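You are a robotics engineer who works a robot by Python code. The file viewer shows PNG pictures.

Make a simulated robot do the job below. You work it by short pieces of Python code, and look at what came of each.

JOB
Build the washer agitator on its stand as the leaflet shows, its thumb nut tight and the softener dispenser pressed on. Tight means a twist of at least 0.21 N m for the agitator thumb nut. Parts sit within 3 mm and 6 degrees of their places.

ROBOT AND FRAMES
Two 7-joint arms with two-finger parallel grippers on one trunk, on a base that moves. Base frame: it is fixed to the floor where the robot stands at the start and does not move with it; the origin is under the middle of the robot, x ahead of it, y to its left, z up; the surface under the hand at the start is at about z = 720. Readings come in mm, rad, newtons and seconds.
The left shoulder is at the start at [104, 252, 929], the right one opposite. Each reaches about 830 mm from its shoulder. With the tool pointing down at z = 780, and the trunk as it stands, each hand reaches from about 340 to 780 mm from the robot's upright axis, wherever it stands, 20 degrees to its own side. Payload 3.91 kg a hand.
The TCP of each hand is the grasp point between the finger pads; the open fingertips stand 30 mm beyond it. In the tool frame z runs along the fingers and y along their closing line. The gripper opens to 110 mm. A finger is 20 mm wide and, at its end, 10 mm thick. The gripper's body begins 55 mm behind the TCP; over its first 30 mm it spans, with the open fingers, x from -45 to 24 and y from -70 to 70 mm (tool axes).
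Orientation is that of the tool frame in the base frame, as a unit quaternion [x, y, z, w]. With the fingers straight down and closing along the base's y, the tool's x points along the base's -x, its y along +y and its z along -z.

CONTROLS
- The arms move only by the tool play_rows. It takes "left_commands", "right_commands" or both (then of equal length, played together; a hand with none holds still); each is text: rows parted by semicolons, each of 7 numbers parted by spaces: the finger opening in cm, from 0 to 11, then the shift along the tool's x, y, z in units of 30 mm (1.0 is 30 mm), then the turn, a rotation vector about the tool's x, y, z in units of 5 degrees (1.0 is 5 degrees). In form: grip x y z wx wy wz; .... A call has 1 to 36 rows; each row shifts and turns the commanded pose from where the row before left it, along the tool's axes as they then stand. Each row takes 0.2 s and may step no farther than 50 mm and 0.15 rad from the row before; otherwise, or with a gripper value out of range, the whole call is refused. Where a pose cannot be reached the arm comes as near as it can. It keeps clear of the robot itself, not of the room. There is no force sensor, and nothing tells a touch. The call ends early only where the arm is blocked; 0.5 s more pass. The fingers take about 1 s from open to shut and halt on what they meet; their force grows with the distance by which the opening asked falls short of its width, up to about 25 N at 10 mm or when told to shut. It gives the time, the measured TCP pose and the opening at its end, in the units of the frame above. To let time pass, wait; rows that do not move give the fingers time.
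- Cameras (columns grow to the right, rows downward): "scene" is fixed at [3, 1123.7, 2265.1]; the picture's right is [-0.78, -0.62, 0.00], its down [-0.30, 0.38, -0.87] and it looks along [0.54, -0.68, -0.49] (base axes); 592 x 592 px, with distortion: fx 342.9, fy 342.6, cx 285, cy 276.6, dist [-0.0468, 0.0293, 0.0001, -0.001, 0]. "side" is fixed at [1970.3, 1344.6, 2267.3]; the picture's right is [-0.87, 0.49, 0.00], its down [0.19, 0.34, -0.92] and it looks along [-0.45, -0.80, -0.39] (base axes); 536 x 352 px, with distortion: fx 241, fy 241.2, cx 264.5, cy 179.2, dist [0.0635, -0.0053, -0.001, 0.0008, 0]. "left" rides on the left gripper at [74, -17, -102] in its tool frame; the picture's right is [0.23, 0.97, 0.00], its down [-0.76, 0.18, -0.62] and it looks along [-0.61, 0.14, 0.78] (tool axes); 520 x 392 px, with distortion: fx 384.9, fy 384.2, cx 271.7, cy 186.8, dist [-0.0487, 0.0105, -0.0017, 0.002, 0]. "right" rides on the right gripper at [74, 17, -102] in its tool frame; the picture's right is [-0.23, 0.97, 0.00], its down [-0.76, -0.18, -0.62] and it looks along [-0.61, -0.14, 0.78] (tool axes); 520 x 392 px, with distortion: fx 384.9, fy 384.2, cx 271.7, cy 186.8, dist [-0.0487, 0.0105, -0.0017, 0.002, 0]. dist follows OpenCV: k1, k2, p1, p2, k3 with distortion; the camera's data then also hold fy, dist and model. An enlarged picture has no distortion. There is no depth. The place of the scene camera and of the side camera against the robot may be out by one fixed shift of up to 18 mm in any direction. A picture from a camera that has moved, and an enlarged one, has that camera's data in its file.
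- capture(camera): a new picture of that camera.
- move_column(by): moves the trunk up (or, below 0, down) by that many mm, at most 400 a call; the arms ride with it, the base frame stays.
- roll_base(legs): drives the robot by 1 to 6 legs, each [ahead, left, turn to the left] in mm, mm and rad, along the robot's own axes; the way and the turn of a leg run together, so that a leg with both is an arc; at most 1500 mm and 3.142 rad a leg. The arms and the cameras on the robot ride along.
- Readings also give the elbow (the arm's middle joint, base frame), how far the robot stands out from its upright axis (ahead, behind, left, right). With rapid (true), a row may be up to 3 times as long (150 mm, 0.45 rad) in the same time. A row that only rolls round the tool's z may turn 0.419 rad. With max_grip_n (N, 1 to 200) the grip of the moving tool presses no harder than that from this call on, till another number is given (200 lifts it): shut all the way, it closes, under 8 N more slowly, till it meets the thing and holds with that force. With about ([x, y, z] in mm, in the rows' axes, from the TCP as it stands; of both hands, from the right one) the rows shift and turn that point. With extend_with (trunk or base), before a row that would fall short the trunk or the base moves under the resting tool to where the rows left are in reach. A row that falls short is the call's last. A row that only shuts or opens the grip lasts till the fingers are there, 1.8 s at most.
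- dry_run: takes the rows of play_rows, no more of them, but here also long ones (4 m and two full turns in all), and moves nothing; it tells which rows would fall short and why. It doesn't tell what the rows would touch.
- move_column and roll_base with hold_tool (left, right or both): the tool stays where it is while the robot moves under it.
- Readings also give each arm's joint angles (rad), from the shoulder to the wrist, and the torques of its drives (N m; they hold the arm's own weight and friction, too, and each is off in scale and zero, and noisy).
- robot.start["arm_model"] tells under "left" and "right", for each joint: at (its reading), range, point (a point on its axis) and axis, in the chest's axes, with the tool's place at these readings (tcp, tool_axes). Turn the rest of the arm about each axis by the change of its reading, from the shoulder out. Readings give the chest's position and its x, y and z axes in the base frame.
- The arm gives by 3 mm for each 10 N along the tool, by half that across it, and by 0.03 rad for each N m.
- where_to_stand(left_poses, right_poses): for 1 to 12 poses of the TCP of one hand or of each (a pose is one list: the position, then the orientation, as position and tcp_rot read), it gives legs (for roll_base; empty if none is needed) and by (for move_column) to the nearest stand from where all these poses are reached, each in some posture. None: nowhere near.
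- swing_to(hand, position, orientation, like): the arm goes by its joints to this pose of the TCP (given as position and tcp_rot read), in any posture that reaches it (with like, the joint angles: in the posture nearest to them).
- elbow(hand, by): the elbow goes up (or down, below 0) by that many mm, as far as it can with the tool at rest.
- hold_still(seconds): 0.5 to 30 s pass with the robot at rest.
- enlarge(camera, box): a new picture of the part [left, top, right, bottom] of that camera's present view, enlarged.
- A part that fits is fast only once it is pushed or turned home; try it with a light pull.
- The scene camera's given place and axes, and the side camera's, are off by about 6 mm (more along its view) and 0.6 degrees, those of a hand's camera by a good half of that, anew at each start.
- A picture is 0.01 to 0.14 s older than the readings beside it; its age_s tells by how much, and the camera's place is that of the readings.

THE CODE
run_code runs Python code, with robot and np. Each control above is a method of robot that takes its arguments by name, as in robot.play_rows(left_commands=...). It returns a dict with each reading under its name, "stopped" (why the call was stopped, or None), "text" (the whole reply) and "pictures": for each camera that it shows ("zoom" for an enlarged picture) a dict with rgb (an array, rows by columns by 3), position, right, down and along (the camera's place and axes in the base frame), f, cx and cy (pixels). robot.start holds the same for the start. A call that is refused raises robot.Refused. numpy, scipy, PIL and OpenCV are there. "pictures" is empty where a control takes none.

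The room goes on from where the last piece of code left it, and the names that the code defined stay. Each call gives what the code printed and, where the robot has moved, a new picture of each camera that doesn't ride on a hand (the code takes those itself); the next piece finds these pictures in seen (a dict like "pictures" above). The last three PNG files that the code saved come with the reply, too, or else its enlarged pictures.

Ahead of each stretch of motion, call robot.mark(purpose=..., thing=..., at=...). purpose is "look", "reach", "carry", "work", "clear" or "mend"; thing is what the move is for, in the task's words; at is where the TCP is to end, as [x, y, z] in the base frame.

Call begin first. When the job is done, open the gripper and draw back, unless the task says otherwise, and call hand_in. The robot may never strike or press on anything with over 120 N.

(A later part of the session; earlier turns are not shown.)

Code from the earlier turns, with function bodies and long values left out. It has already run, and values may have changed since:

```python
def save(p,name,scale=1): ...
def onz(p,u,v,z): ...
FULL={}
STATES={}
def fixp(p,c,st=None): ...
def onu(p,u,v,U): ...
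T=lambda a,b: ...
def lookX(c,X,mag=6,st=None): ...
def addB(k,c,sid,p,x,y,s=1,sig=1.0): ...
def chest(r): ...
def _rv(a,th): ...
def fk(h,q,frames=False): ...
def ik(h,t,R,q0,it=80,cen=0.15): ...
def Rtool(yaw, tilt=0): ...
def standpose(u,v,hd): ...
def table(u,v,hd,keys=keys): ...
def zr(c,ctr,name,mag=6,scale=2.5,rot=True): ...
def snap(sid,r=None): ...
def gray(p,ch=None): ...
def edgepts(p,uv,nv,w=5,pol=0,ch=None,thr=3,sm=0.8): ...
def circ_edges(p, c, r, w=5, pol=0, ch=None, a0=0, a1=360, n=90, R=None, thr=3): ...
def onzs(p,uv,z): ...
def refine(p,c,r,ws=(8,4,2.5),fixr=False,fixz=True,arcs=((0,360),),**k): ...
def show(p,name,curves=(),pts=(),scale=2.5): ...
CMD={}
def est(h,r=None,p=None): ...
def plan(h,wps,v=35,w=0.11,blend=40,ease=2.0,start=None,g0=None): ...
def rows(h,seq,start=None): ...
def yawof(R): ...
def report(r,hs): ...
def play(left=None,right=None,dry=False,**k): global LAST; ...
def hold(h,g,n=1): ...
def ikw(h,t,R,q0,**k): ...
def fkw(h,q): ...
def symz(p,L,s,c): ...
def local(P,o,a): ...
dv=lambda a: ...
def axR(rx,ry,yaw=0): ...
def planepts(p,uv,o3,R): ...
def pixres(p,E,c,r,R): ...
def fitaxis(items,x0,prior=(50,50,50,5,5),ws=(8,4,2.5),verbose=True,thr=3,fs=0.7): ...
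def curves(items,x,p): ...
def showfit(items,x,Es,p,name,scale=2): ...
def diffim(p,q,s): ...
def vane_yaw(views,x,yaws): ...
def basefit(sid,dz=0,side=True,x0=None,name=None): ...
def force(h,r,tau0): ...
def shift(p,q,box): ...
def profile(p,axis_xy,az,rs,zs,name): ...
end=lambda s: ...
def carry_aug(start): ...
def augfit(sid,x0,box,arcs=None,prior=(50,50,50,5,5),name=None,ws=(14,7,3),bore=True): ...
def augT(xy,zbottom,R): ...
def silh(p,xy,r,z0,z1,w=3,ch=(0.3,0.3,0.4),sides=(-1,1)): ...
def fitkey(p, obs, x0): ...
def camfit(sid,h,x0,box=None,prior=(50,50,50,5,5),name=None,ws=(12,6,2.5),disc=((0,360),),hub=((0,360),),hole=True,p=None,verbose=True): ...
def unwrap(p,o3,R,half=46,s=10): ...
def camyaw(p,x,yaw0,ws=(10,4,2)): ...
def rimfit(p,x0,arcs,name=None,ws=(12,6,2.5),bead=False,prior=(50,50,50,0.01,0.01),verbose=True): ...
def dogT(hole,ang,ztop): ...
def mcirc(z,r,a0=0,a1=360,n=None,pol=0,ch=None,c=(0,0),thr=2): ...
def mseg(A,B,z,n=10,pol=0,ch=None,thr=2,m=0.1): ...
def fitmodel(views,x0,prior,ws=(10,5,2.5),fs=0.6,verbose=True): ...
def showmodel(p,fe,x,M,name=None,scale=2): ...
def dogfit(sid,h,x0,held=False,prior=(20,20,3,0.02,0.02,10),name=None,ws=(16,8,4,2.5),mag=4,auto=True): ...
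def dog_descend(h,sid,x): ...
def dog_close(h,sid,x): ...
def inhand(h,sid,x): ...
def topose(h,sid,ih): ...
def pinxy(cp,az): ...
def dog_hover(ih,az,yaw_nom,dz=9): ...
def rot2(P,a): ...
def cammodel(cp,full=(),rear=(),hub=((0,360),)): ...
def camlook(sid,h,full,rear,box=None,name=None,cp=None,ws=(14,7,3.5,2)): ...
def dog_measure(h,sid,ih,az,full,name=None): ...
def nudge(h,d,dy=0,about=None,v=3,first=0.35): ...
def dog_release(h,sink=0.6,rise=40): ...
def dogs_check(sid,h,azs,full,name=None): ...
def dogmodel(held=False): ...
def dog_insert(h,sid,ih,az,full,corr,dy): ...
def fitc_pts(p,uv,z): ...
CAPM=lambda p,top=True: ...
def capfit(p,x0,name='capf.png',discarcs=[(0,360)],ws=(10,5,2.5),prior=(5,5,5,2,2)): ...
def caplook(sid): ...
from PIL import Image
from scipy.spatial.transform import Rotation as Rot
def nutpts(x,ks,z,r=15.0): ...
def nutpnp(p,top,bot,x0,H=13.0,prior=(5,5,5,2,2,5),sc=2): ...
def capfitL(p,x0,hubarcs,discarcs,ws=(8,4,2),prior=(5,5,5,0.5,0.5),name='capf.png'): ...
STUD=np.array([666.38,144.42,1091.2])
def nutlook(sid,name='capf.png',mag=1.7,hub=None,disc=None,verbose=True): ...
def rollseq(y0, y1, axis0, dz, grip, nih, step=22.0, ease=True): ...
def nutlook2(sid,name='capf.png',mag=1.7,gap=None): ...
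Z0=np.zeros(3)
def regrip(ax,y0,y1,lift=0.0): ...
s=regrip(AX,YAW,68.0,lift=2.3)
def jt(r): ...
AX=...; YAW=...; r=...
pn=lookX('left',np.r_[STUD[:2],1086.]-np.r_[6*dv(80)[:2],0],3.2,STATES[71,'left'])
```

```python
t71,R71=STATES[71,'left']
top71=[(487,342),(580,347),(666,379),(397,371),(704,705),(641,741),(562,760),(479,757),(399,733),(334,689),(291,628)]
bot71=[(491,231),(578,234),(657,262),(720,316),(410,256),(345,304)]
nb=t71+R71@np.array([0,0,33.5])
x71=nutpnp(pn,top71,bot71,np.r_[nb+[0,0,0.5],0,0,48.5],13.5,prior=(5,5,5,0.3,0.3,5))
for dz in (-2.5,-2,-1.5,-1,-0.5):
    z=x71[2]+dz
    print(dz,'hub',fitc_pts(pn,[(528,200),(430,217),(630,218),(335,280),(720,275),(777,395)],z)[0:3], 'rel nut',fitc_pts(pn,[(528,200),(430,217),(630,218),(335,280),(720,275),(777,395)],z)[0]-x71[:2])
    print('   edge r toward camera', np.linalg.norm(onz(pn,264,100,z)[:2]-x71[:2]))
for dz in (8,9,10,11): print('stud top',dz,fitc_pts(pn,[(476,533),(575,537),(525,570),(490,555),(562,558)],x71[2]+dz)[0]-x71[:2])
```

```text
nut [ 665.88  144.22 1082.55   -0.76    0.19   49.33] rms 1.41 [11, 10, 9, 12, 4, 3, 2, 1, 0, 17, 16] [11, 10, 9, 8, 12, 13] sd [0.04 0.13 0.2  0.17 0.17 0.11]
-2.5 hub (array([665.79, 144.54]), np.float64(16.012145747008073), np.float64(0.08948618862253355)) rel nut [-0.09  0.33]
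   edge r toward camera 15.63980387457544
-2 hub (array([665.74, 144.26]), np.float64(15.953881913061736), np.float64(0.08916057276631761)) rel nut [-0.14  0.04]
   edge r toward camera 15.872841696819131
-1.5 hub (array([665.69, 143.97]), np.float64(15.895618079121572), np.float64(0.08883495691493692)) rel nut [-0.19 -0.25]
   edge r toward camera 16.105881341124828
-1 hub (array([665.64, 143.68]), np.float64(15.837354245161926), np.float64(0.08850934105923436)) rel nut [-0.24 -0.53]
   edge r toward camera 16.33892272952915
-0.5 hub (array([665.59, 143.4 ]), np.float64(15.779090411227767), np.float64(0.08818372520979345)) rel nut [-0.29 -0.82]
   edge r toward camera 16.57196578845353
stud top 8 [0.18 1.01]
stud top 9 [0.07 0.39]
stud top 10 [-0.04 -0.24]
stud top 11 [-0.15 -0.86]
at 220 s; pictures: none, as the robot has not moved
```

```python
AX=CMD['left'][0].copy()
r=play(left=rollseq(68.0,-272.0,AX,-0.9,0.0,Z0,step=23.5)); YAW=-272.0
snap(72)
pn=lookX('left',np.r_[STUD[:2],1085.]-np.r_[6*dv(100)[:2],0],3.2,STATES[72,'left']); save(pn,'nut.png',2)
print(r['left_joint torques'],r['left_joint angles'])
```

```text
NOTE ["left joints allow a turn about the tool's z of: [0.175, -6.109]"]
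t 223.4 stopped None
left at [ 665.03  143.96 1113.83] err [ 0.53 -0.64 -0.17] rot err(deg) [0.08 0.08 0.54] yaw 88.5 w 28.8 q [ 2.36  0.21 -1.39  1.64  1.89 -1.79 -2.78] tau [19.85  1.28  6.43 -0.29 -0.36  0.   -0.41]
chest [322.6, 320.2, 1134.0]
[19.85, 1.28, 6.43, -0.29, -0.36, 0.0, -0.41] [2.358, 0.209, -1.386, 1.635, 1.89, -1.791, -2.78]
at 223 s; pictures: scene, side, nut.png
```

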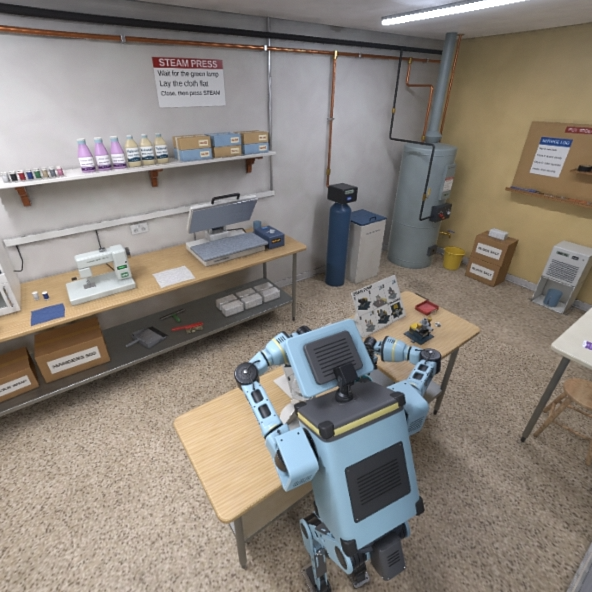

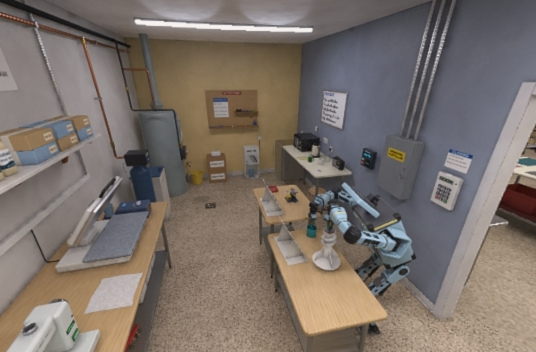

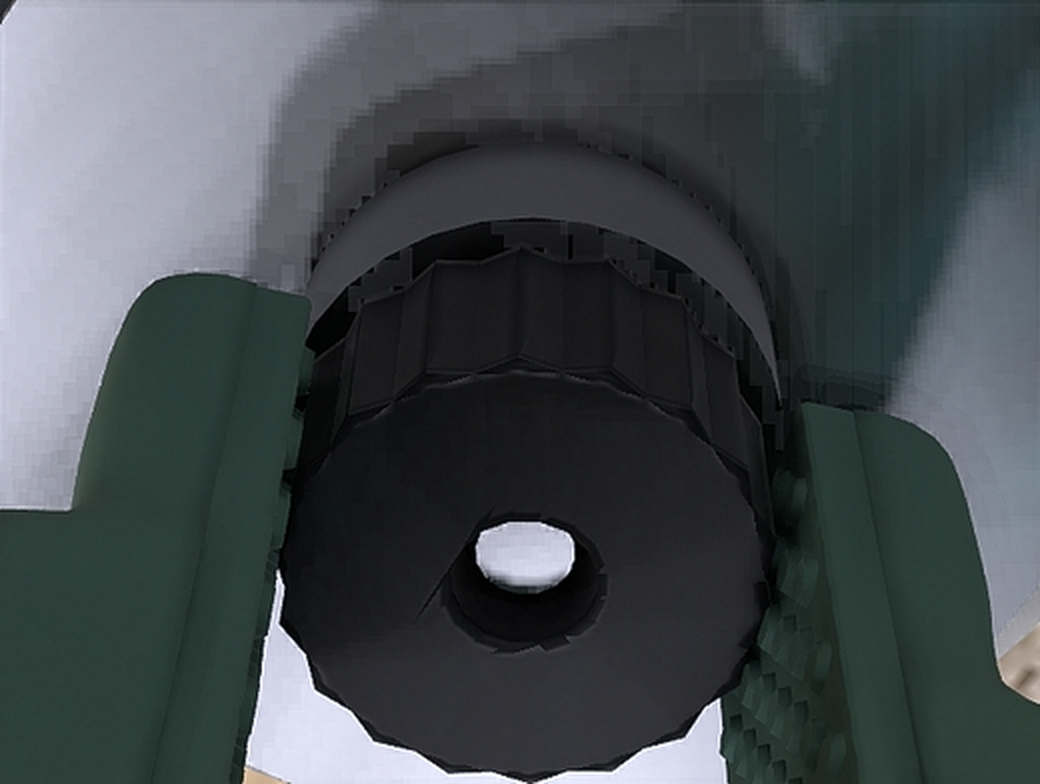

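```python
T7=[]
for i in range(6):
    rr=robot.capture(camera='left')
    T7.append((rr.get('clock'),rr.get('left_joint torques'),rr.get('left_joint angles')))
for x in T7: print(x)
t72,R72=STATES[72,'left']
top72=[(521,355),(610,372),(688,409),(428,368),(348,412),(683,737),(611,770),(530,782),(449,773),(374,742),(316,690),(281,622)]
bot72=[(522,247),(608,258),(683,297),(435,260),(360,301),(735,358)]
nb=t72+R72@np.array([0,0,32.2])
x72=nutpnp(pn,top72,bot72,np.r_[nb,0,0,59],13.5,prior=(5,5,5,0.3,0.3,5))
for dz in (-2,-1.5,-1,-0.5):
    z=x72[2]+dz
    f=fitc_pts(pn,[(528,218),(430,235),(630,235),(335,302),(720,297),(780,400)],z)
    print(dz,'hub',f, 'rel nut',f[0]-x72[:2])
for dz in (9,10,11): print('stud top',dz,fitc_pts(pn,[(476,552),(575,553),(525,592),(490,577),(562,577)],x72[2]+dz)[0]-x72[:2])
import re
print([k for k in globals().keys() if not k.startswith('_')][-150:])
```

```text
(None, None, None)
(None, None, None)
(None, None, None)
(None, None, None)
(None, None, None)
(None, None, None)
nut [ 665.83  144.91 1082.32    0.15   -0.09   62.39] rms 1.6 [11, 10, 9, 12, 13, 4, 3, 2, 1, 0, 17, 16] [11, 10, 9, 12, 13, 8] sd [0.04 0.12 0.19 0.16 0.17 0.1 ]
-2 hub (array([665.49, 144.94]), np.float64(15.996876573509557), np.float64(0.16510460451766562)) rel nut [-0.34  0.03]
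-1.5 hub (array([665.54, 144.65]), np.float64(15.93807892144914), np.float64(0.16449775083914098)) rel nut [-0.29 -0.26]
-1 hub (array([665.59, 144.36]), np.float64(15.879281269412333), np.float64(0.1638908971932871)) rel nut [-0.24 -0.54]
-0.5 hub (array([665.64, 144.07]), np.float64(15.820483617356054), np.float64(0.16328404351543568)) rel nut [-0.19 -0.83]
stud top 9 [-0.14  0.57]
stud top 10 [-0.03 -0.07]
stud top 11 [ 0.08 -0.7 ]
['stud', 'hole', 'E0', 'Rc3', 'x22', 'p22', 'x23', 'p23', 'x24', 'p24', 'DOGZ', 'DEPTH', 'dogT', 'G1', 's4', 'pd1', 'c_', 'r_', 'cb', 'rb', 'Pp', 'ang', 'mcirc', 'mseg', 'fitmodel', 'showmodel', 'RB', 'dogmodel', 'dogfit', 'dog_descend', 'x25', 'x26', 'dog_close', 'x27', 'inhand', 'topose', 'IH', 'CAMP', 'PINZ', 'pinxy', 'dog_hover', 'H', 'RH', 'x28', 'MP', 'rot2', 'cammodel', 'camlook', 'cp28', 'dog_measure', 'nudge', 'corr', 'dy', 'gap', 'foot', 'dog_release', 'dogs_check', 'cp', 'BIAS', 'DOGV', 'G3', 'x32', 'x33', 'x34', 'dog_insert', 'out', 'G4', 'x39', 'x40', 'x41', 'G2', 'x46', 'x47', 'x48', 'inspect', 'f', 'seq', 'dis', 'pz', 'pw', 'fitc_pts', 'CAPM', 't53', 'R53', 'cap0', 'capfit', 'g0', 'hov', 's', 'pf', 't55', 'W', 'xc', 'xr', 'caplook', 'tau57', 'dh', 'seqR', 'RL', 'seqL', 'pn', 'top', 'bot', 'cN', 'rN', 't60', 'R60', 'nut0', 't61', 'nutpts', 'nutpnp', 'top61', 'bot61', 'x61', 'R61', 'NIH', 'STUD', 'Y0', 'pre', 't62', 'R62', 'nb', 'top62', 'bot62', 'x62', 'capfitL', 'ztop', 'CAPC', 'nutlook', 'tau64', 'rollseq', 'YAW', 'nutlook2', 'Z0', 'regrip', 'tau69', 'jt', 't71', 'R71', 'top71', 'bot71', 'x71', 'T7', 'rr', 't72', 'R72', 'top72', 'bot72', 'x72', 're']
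at 223 s; pictures: none, as the robot has not moved
```

```python
for i in range(4):
    rr=robot.hold_still(seconds=0.5)
    print(rr['clock'],rr['left_joint torques'],rr['left_joint angles'][6],rr['left_gripper_width'],yawof(Rot.from_quat(rr['left_tcp_rot']).as_matrix()))
print(rr['text'])
```

```text
223.9 [21.02, 0.78, 5.9, -0.72, -0.21, 0.16, -0.33] -2.78 28.7 88.37935122215066
224.4 [20.51, 1.0, 6.24, -0.44, -0.28, 0.11, -0.29] -2.78 28.7 88.37935122215066
224.9 [20.75, 1.15, 6.36, -0.9, -0.22, 0.09, -0.27] -2.782 28.7 88.21730557073327
225.4 [20.57, 1.15, 6.07, -0.24, -0.27, 0.1, -0.27] -2.782 28.7 88.21724473409938
clock: 225.4
left_position: [665.0, 144.6, 1113.7]
left_tcp_rot: [-0.696, 0.718, 0.001, -0.001]
left_gripper_width: 28.7
left_joint angles: [2.358, 0.209, -1.386, 1.635, 1.89, -1.789, -2.782]
left_joint torques: [20.57, 1.15, 6.07, -0.24, -0.27, 0.1, -0.27]
left_elbow: [751.0, 427.6, 1228.1]
right_position: [517.1, -232.4, 882.0]
right_tcp_rot: [0.219, 0.976, 0.001, -0.001]
right_gripper_width: 41.9
right_joint angles: [2.114, 1.222, -1.794, 1.827, -1.593, 1.398, -2.569]
right_joint torques: [11.56, -1.48, 7.08, 0.58, -0.05, 0.12, -0.06]
right_elbow: [213.1, -244.8, 1124.6]
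trunk travel left (down, up): [-388.0, 127.0]
robot x, y, heading: [283.5, 343.1, -0.468]
stands out: [525.0, 295.0, 354.0, 625.0]
chest position: [322.6, 320.2, 1134.0]
chest axes: [[0.7877, -0.4014, -0.4673], [0.4541, 0.891, 0.0], [0.4164, -0.2122, 0.8841]]
at 225 s; pictures: scene, side
```

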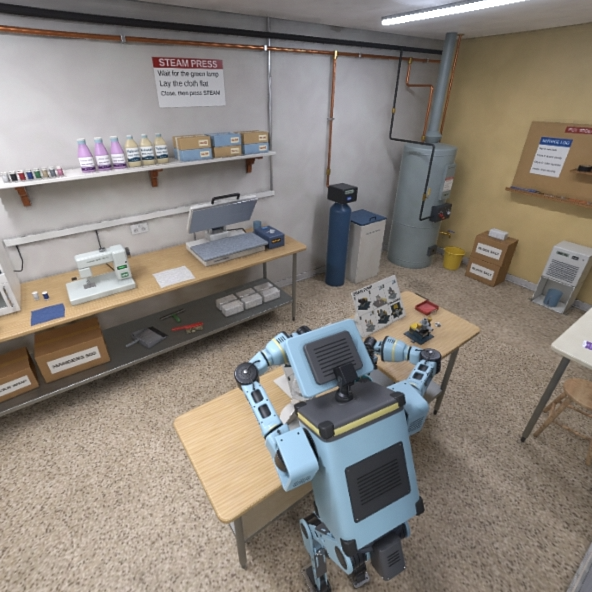

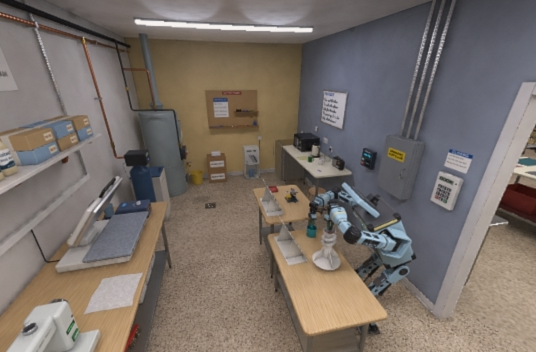

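```python
pA=lookX('left',np.r_[STUD[:2],1085.]-np.r_[6*dv(100)[:2],0],3.2,STATES[72,'left'])
g,R=CMD['left']
seq=[(g,Rtool(-272-4),0.0),(g,Rtool(-272-8),0.0)]
r=play(left=seq,max_grip_n=200); YAW=-280.0
snap(73)
pn=lookX('left',np.r_[STUD[:2],1085.]-np.r_[6*dv(92)[:2],0],3.2,STATES[73,'left']); save(pn,'nut.png',2); save(pA,'nutA.png',2)
print(r['left_joint torques'],r['left_joint angles'])
```

```text
NOTE ["left joints allow a turn about the tool's z of: [0.0, -6.283]"]
t 226.2 stopped None
left at [ 664.9   143.15 1113.32] err [ 0.4  -1.45 -0.68] rot err(deg) [-0.07  0.09  0.34] yaw 80.3 w 29.1 q [ 2.34  0.2  -1.37  1.63  1.88 -1.8  -2.92] tau [20.19  1.46  5.89 -0.22 -0.45 -0.24 -0.34]
chest [322.5, 320.1, 1134.0]
[20.19, 1.46, 5.89, -0.22, -0.45, -0.24, -0.34] [2.342, 0.204, -1.368, 1.632, 1.878, -1.805, -2.915]
at 226 s; pictures: scene, side, nut.png, nutA.png
```

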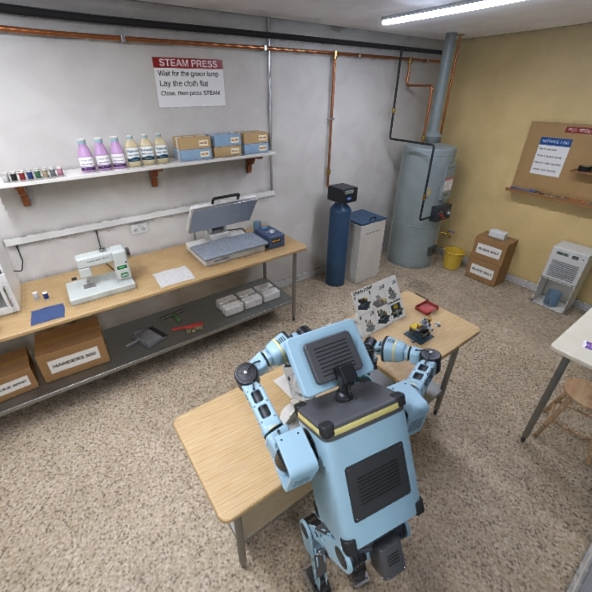

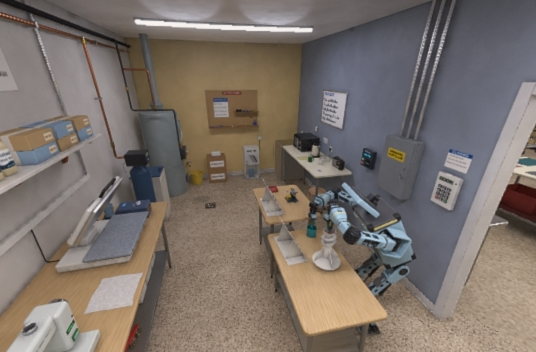

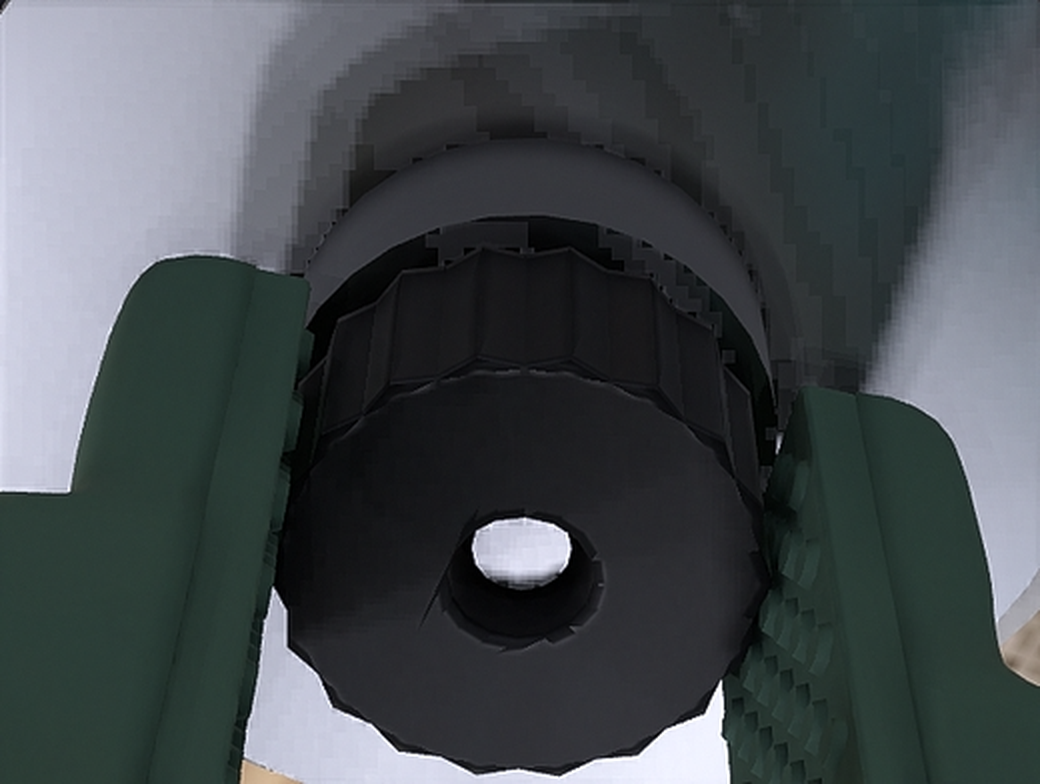

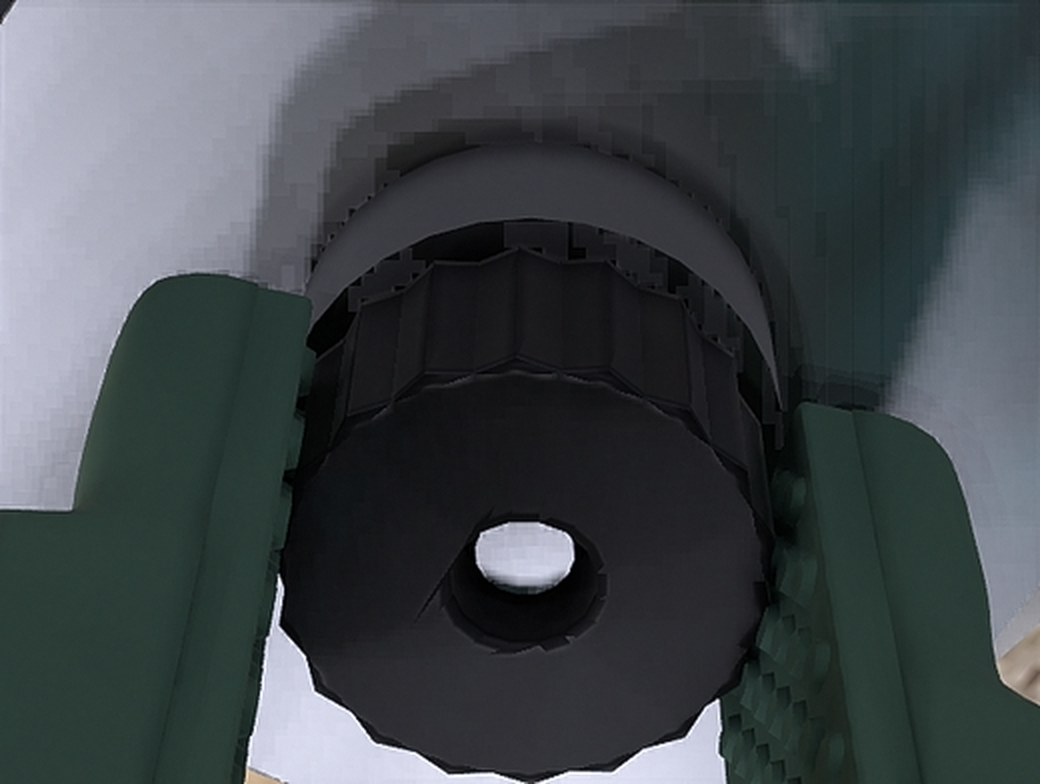

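```python
g,R=CMD['left']
Yb=-280+19
seq=[(g,R,3.4),(g,Rtool(Yb),3.4),(g,Rtool(Yb),3.4),(g,Rtool(Yb),0.0),(g,Rtool(Yb),0.0)]
r=play(left=seq)
print('idle',r['left_joint torques'][6],r['left_joint angles'][6])
r=play(left=[(g,Rtool(Yb-4.0),0.0)]); YAW=Yb-4.0
print('twist',r['left_joint torques'][6],r['left_joint angles'][6])
rr=robot.hold_still(seconds=0.5); print(rr['left_joint torques'][6],rr['left_joint angles'][6],rr['left_gripper_width'])
snap(74)
pn=lookX('left',np.r_[STUD[:2],1085.]-np.r_[6*dv(107)[:2],0],3.2,STATES[74,'left']); save(pn,'nut.png',2)
```

```text
NOTE ["left joints allow a turn about the tool's z of: [0.349, -5.934]"]
t 227.8 stopped None
left at [ 665.09  144.44 1113.08] err [ 0.59 -0.16 -0.92] rot err(deg) [-0.1   0.24  0.08] yaw 99.1 w 28.2 q [ 2.37  0.21 -1.4   1.63  1.9  -1.77 -2.6 ] tau [20.35  1.48  6.2  -0.8  -0.32 -0.09 -0.18]
chest [322.4, 322.5, 1134.3]
idle -0.18 -2.599
NOTE ["left joints allow a turn about the tool's z of: [0.349, -5.934]"]
t 228.4 stopped None
left at [ 665.34  144.04 1112.99] err [ 0.84 -0.56 -1.01] rot err(deg) [-0.01  0.32  1.  ] yaw 96.0 w 28.3 q [ 2.36  0.21 -1.4   1.63  1.89 -1.78 -2.65] tau [20.36  0.54  6.85 -0.15 -0.25 -0.06 -0.47]
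chest [322.5, 322.5, 1134.2]
twist -0.47 -2.651
-0.44 -2.655 28.2
at 229 s; pictures: scene, side, nut.png
```

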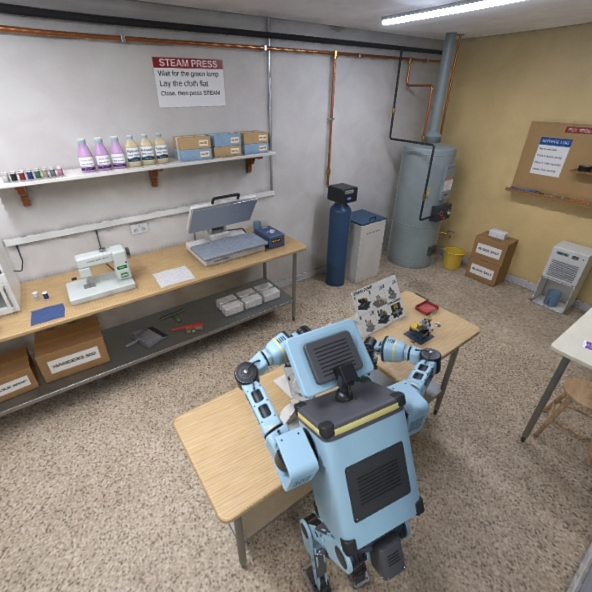

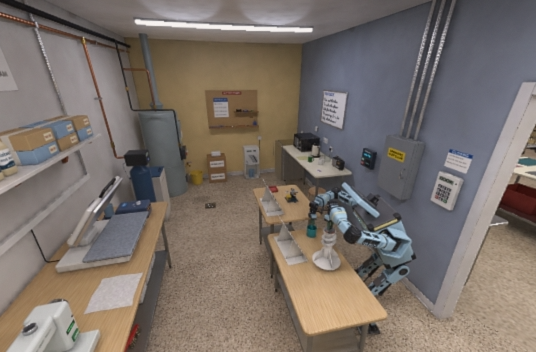

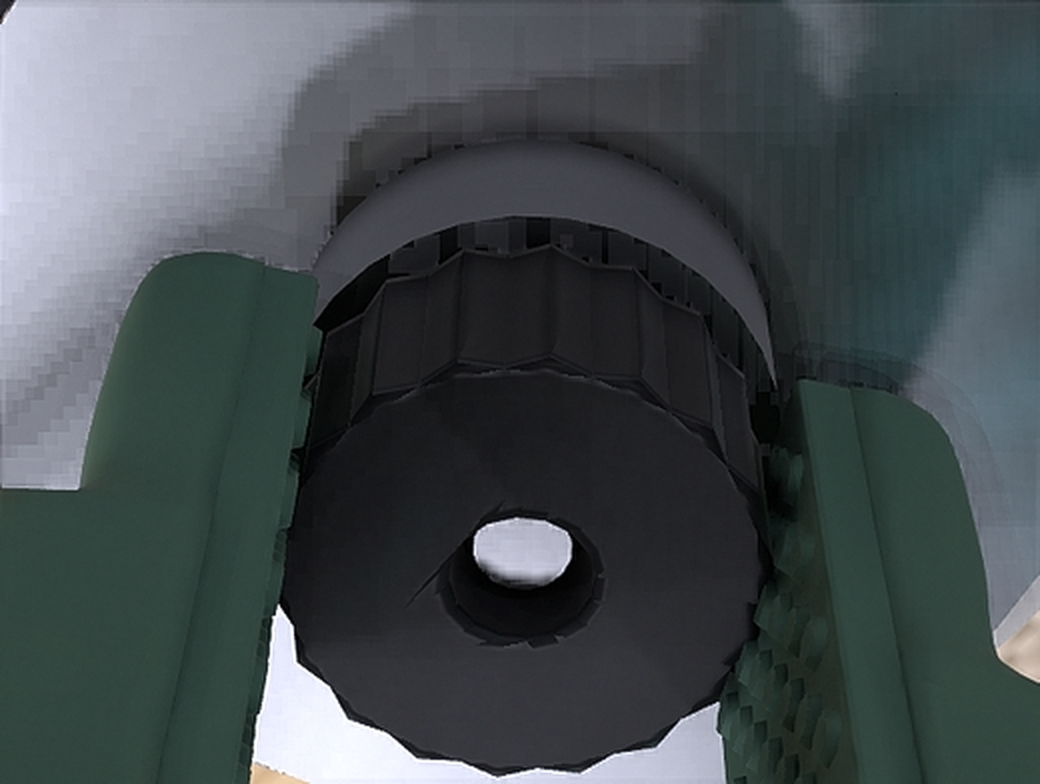

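```python
g,R=CMD['left']
park=np.array([735.,335.,1140.])
robot.mark(purpose='clear',thing='agitator thumb nut',at=[float(v) for v in park])
s1=[(g,R,3.9)]
s2=plan('left',[(g+[0,0,38],R,3.9)],v=16,start=(g,R),g0=3.9)
r=play(left=s1+s2)
snap(75)
pw=lookX('left',np.r_[STUD[:2],1075.],1.7,STATES[75,'left']); save(pw,'done7.png',2)
s3=plan('left',[(park,R,3.9)],v=40)
play(left=s3,dry=True)
```

```text
NOTE ["left joints allow a turn about the tool's z of: [0.349, -5.934]"]
t 230.7 stopped None
left at [ 665.85  145.03 1151.26] err [ 1.35  0.43 -0.74] rot err(deg) [0.07 0.25 0.35] yaw 95.4 w 39.4 q [ 2.41  0.19 -1.35  1.56  1.93 -1.85 -2.69] tau [21.    1.42  5.75 -0.69  0.02  0.05 -0.13]
chest [322.6, 322.5, 1134.2]
8 rows: every row is in reach
at 231 s; pictures: scene, side, done7.png
```

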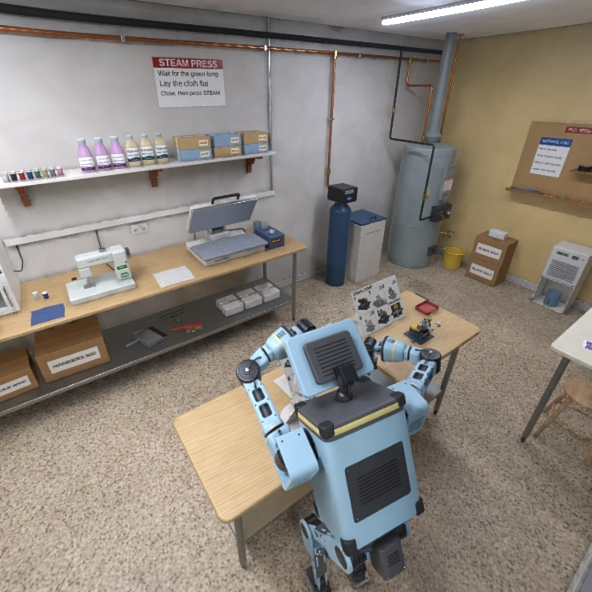

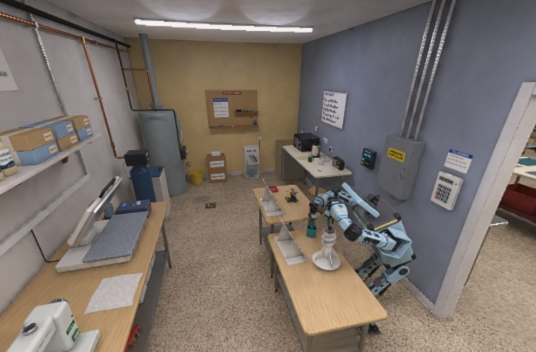

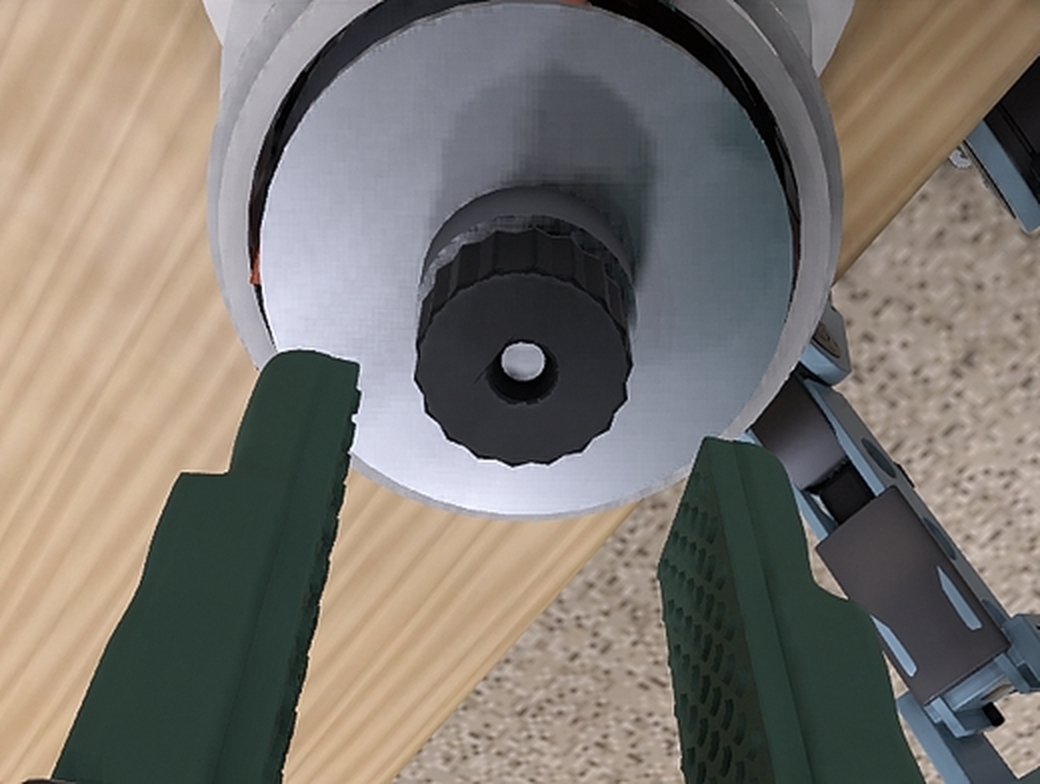

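```python
print(Rtool(0,30)[:,2], Rtool(0,-30)[:,2])
am=robot.start['arm_model']['left']
print([ (np.round(j['range'],2)) for j in am['joints']] if isinstance(am,dict) and 'joints' in am else am)
def parkpose(az,tilt,dcam=300,zc=1160):
    y=az+180-13-360
    R=Rtool(y,tilt)
    if R[:2,2]@dv(y)[:2]<0: R=Rtool(y,-tilt)
    cam=np.r_[STUD[:2]+dcam*dv(az)[:2],zc]
    t=cam-R@np.array([74,-17,-102.])
    # where does the seam fall in the picture
    X=R.T@(np.r_[STUD[:2],1058]-cam)
    u=X@[0.23,0.97,0]; v=X@[-0.76,0.18,-0.62]; w=X@[-0.61,0.14,0.78]
    return t,R,(271.7+385*u/w,186.8+385*v/w)
g,R=CMD['left']
for az,tilt,zc in [(70,50,1160),(70,40,1200),(60,40,1200),(80,45,1180)]:
    t,Rp,uv=parkpose(az,tilt,300,zc)
    print(az,tilt,np.round(t),np.round(uv),round(np.linalg.norm(t[:2]-STUD[:2])))
    mid=np.r_[STUD[:2]+110*dv(az)[:2],1165]
    seq=plan('left',[(mid,Rtool(-215),3.9),(t,Rp,3.9)],v=30,w=0.13,blend=50)
    play(left=seq,dry=True)
```

```text
[ 0.5   0.   -0.87] [-0.5   0.   -0.87]
{'at': [0.52691, 2.082, 0.56304, 1.7558, 2.1499, -1.79943, 0.44331], 'range': [[-1.15192, 2.96706], [-0.40143, 2.56563], [-2.56563, 2.56563], [0.03491, 2.51327], [-2.86234, 2.86234], [-2.00713, 2.00713], [-3.00197, 3.00197]], 'point': [[20.0, 182.0, 0.0], [20.0, 252.0, 0.0], [-4.6, 339.1, 42.2], [-46.9, 534.4, 165.5], [1.0, 517.7, 254.9], [112.5, 430.6, 408.6], [147.6, 430.6, 366.2]], 'axis': [[0.0, -1.0, 0.0], [0.8644, 0.0, 0.5028], [0.246, -0.8722, -0.4228], [0.8322, 0.4137, -0.3692], [-0.5337, 0.4171, -0.7357], [-0.3296, -0.9037, -0.2733], [-0.6376, -0.0004, 0.7704]], 'slides': [False, False, False, False, False, False, False], 'tcp': [233.6, 430.6, 262.2], 'tool_axes': [[-0.7704, -0.0008, -0.6376], [-0.0009, 1.0, -0.0002], [0.6376, 0.0004, -0.7704]]}
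70 50 [ 715.  312. 1151.] [323.  80.] 174
23 rows: every row is in reach
70 40 [ 717.  315. 1169.] [314. 102.] 177
22 rows: every row is in reach
60 40 [ 745.  303. 1169.] [314. 102.] 177
21 rows: every row is in reach
80 45 [ 685.  319. 1160.] [318.  90.] 175
24 rows: every row is in reach
at 231 s; pictures: scene, side
```

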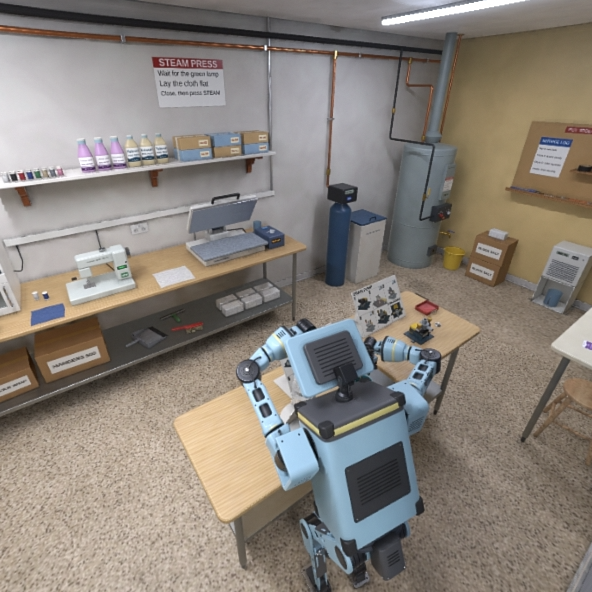

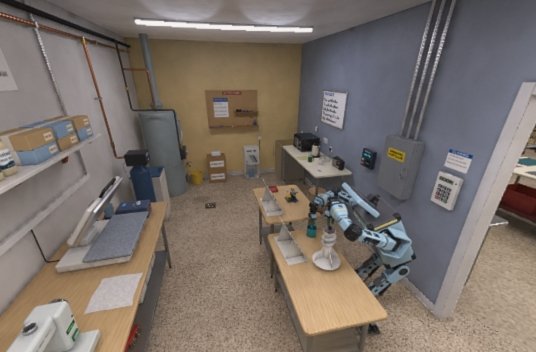

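```python
t,Rp,uv=parkpose(68,50,300,1160)
mid=np.r_[STUD[:2]+110*dv(68)[:2],1165]
seq=plan('left',[(mid,Rtool(-215),3.9),(t,Rp,3.9)],v=30,w=0.14,blend=50)
robot.mark(purpose='clear',thing='agitator thumb nut',at=[float(v) for v in t])
r=play(left=seq)
snap(76)
save(FULL['left'],'l76.png',2)
pl=lookX('left',np.r_[STUD[:2],1068.],3,STATES[76,'left']); 
Image.fromarray(pl['rgb'][::-1,::-1].copy()).resize((1040,784),Image.LANCZOS).save('side76.png')
pd=lookX('right',np.array([514,-231,812.]),1.6,STATES[76,'right']); save(pd,'disp.png',2)
print(STATES[76,'right'][0])
```

```text
NOTE ["left joints allow a turn about the tool's z of: [2.443, -4.014]"]
t 235.6 stopped None
left at [ 721.75  309.47 1151.55] err [ 1.16 -0.38  0.43] rot err(deg) [-0.27 -0.19  0.37] yaw -124.6 w 39.4 q [ 2.47  1.1  -1.59  2.    2.51 -1.18 -0.83] tau [14.46 -3.12  6.5  -0.5   0.45  0.67 -0.16]
chest [322.5, 320.7, 1131.7]
[ 517.42 -233.15  882.58]
at 236 s; pictures: scene, side, l76.png, side76.png, disp.png
```

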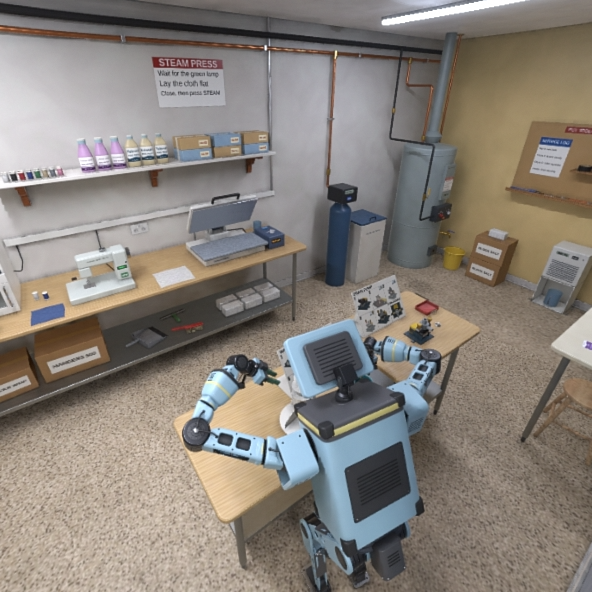

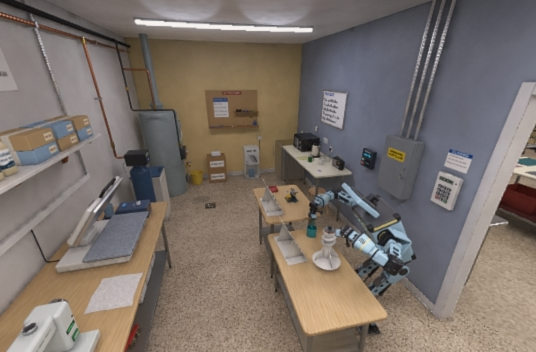

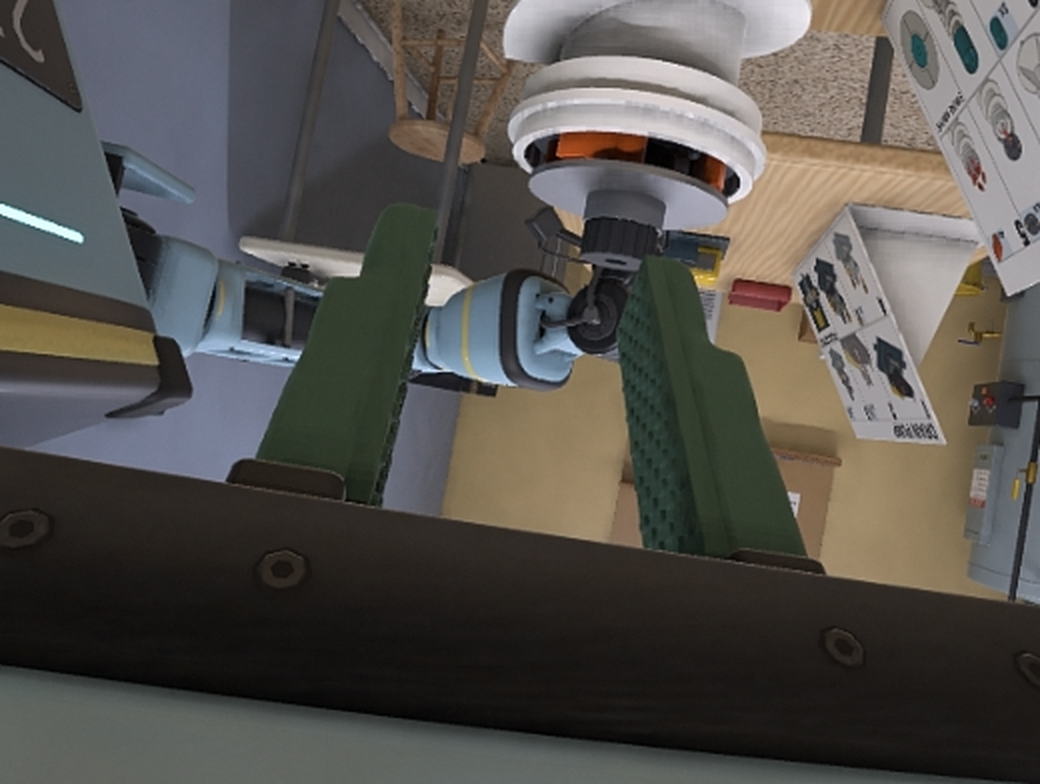

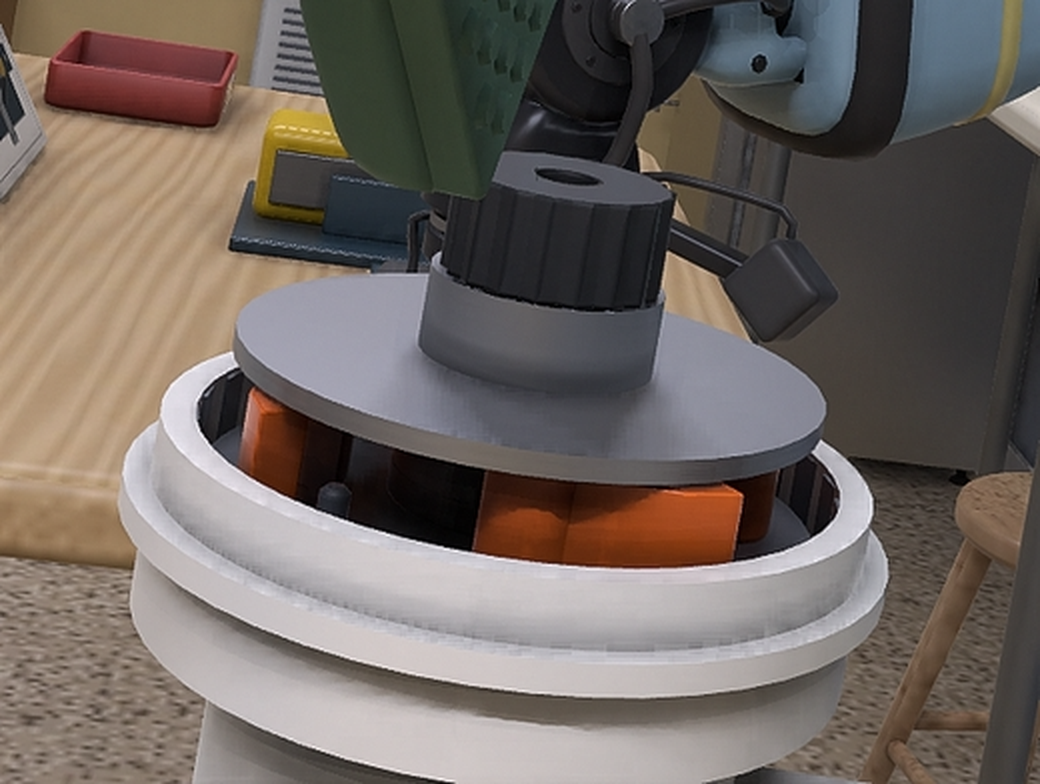

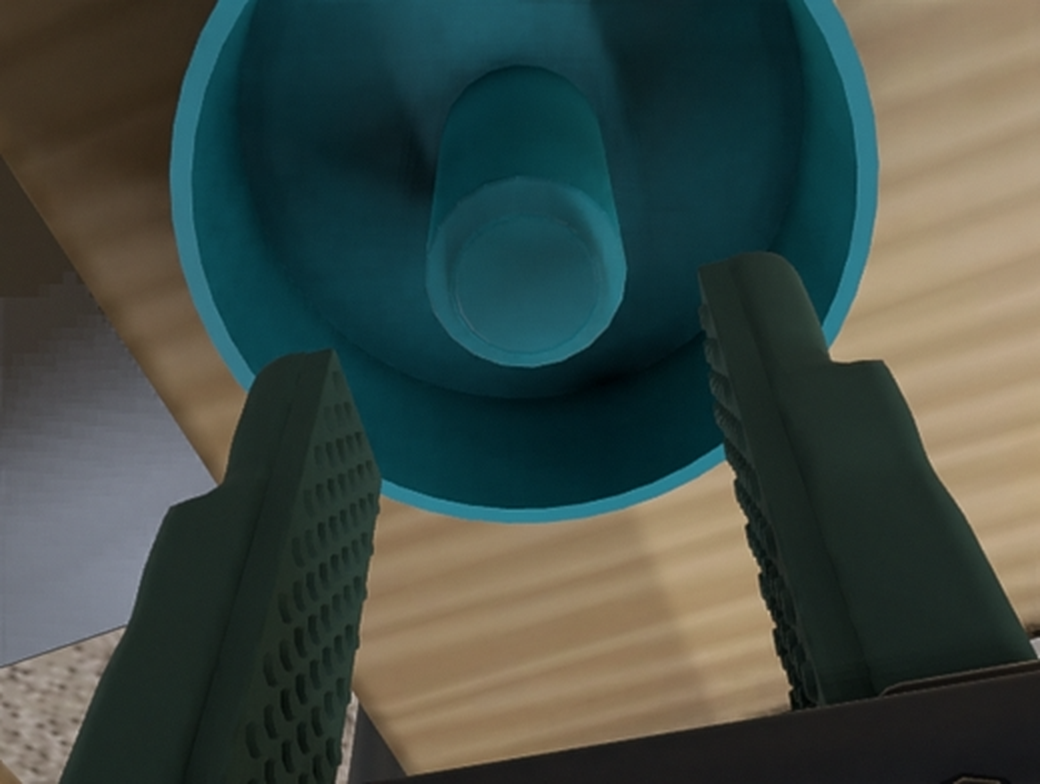

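```python
pz=lookX('left',np.r_[STUD[:2],1082.],6,STATES[76,'left']); 
Image.fromarray(pz['rgb'][::-1,::-1].copy()).resize((1040,784),Image.LANCZOS).save('side76.png')
outer=[(171,175),(878,165),(525,523),(216,2),(836,2),(245,392),(400,502),(700,475),(190,280),(860,270)]
inner=[(191,175),(857,165),(525,507),(245,2),(806,2),(400,486),(700,458)]
for z in (808,810,812): print(z,'outer',fitc_pts(pd,outer,z),'inner',fitc_pts(pd,inner,z))
for z in (765,770,775): print(z,'floor',fitc_pts(pd,[(525,398),(400,370),(650,368),(238,120),(805,120),(270,245),(775,240)],z),'knob base',fitc_pts(pd,[(522,65),(470,82),(575,83),(442,135),(603,135)],z))
for z in (822,825,828,831): print(z,'knob top',fitc_pts(pd,[(527,216),(455,285),(601,283),(527,352)],z),'knob shoulder',fitc_pts(pd,[(527,176),(426,272),(627,272),(527,367)],z-3))
```

```text
808 outer (array([ 517.55, -233.19]), np.float64(52.235083067843135), np.float64(0.5567100796885356)) inner (array([ 517.43, -233.09]), np.float64(49.32492467501734), np.float64(0.19666907021640156))
810 outer (array([ 516.91, -232.71]), np.float64(51.640267837912724), np.float64(0.5503706691871031)) inner (array([ 516.78, -232.62]), np.float64(48.76324821757564), np.float64(0.19442954552877012))
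812 outer (array([ 516.26, -232.23]), np.float64(51.04545260798593), np.float64(0.5440312586905165)) inner (array([ 516.14, -232.14]), np.float64(48.20157176013727), np.float64(0.19219002084396664))
765 floor (array([ 518.67, -233.79]), np.float64(50.22989786228535), np.float64(0.277532310195987)) knob base (array([ 518.7 , -233.83]), np.float64(14.539163324437661), np.float64(0.185830491599285))
770 floor (array([ 517.35, -232.82]), np.float64(49.08118018837854), np.float64(0.27118536776989544)) knob base (array([ 517.38, -232.86]), np.float64(14.206664263404422), np.float64(0.18158069657465248))
775 floor (array([ 516.03, -231.85]), np.float64(47.932462514473855), np.float64(0.26483842534105406)) knob base (array([ 516.05, -231.89]), np.float64(13.874165202379963), np.float64(0.17733090155183895))
822 knob top (array([ 519.13, -233.94]), np.float64(10.28908518499343), np.float64(0.06744999790510597)) knob shoulder (array([ 518.87, -233.96]), np.float64(14.438154955838357), np.float64(0.0075432020999137706))
825 knob top (array([ 518.05, -233.15]), np.float64(10.098115890348245), np.float64(0.06619810055591024)) knob shoulder (array([ 517.81, -233.18]), np.float64(14.175060496422358), np.float64(0.00740574862871668))
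828 knob top (array([ 516.96, -232.36]), np.float64(9.907146595689495), np.float64(0.06494620318203204)) knob shoulder (array([ 516.75, -232.41]), np.float64(13.911966037002102), np.float64(0.007268295150968385))
831 knob top (array([ 515.88, -231.57]), np.float64(9.716177301042212), np.float64(0.06369430583044888)) knob shoulder (array([ 515.7 , -231.63]), np.float64(13.64887157758694), np.float64(0.007130841671431298))
at 236 s; pictures: side76.png
```

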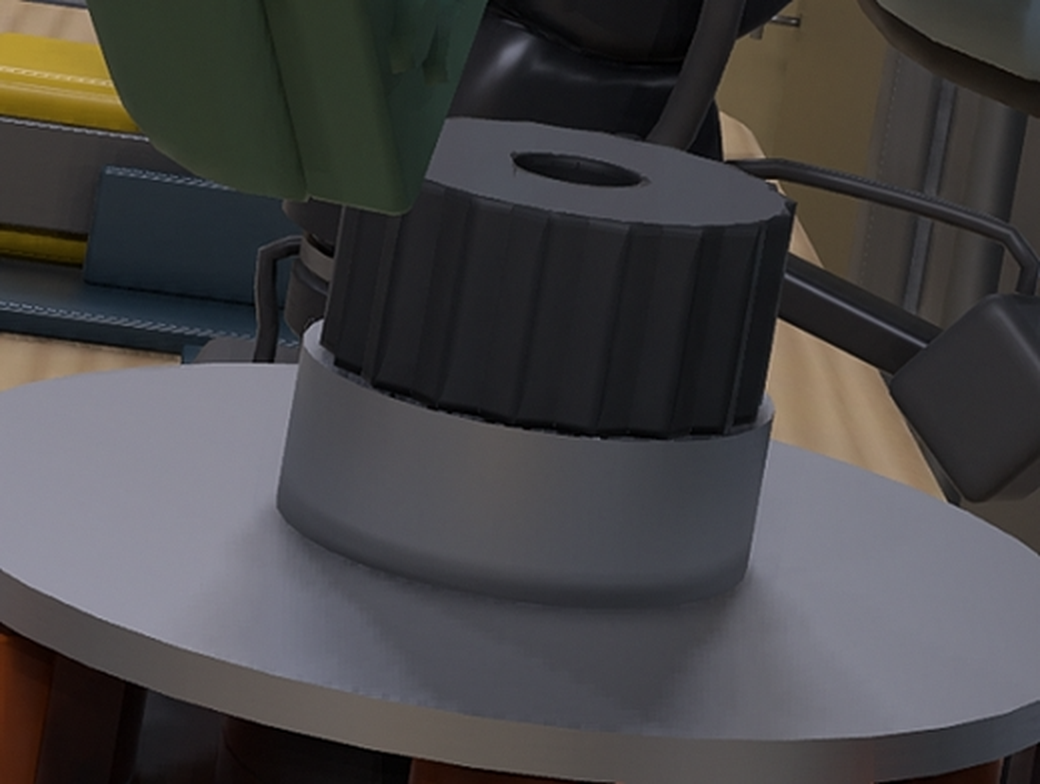

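```python
t76=STATES[76,'right'][0]
DC=np.array([516.75,-232.55])
g=CMD['right'][0]+np.r_[DC-t76[:2],804.6-t76[2]]; R=CMD['right'][1]
robot.mark(purpose='reach',thing='softener dispenser',at=[float(v) for v in g])
s1=plan('right',[(g,R,3.8)],v=22)
r=play(right=s1+[(g,R,0.0)]*4,max_grip_n=200)
tauG=np.array(r['right_joint torques'])
snap(77)
pd=fixp(FULL['right'],'right',STATES[77,'right']); save(pd,'r77.png',2)
print(STATES[77,'right'][0])
```

```text
NOTE ["right joints allow a turn about the tool's z of: [5.585, -0.349]"]
t 238.2 stopped None
right at [ 516.48 -233.44  806.56] err [ 0.66 -1.63  0.54] rot err(deg) [0.14 0.09 0.12] yaw -25.2 w 27.3 q [ 1.97  1.18 -1.85  1.76 -1.67  1.22 -2.56] tau [12.21 -0.37  6.46  1.2  -0.01  0.11 -0.01]
chest [323.5, 321.9, 1133.8]
[ 516.27 -234.11  806.59]
at 238 s; pictures: scene, side, r77.png
```

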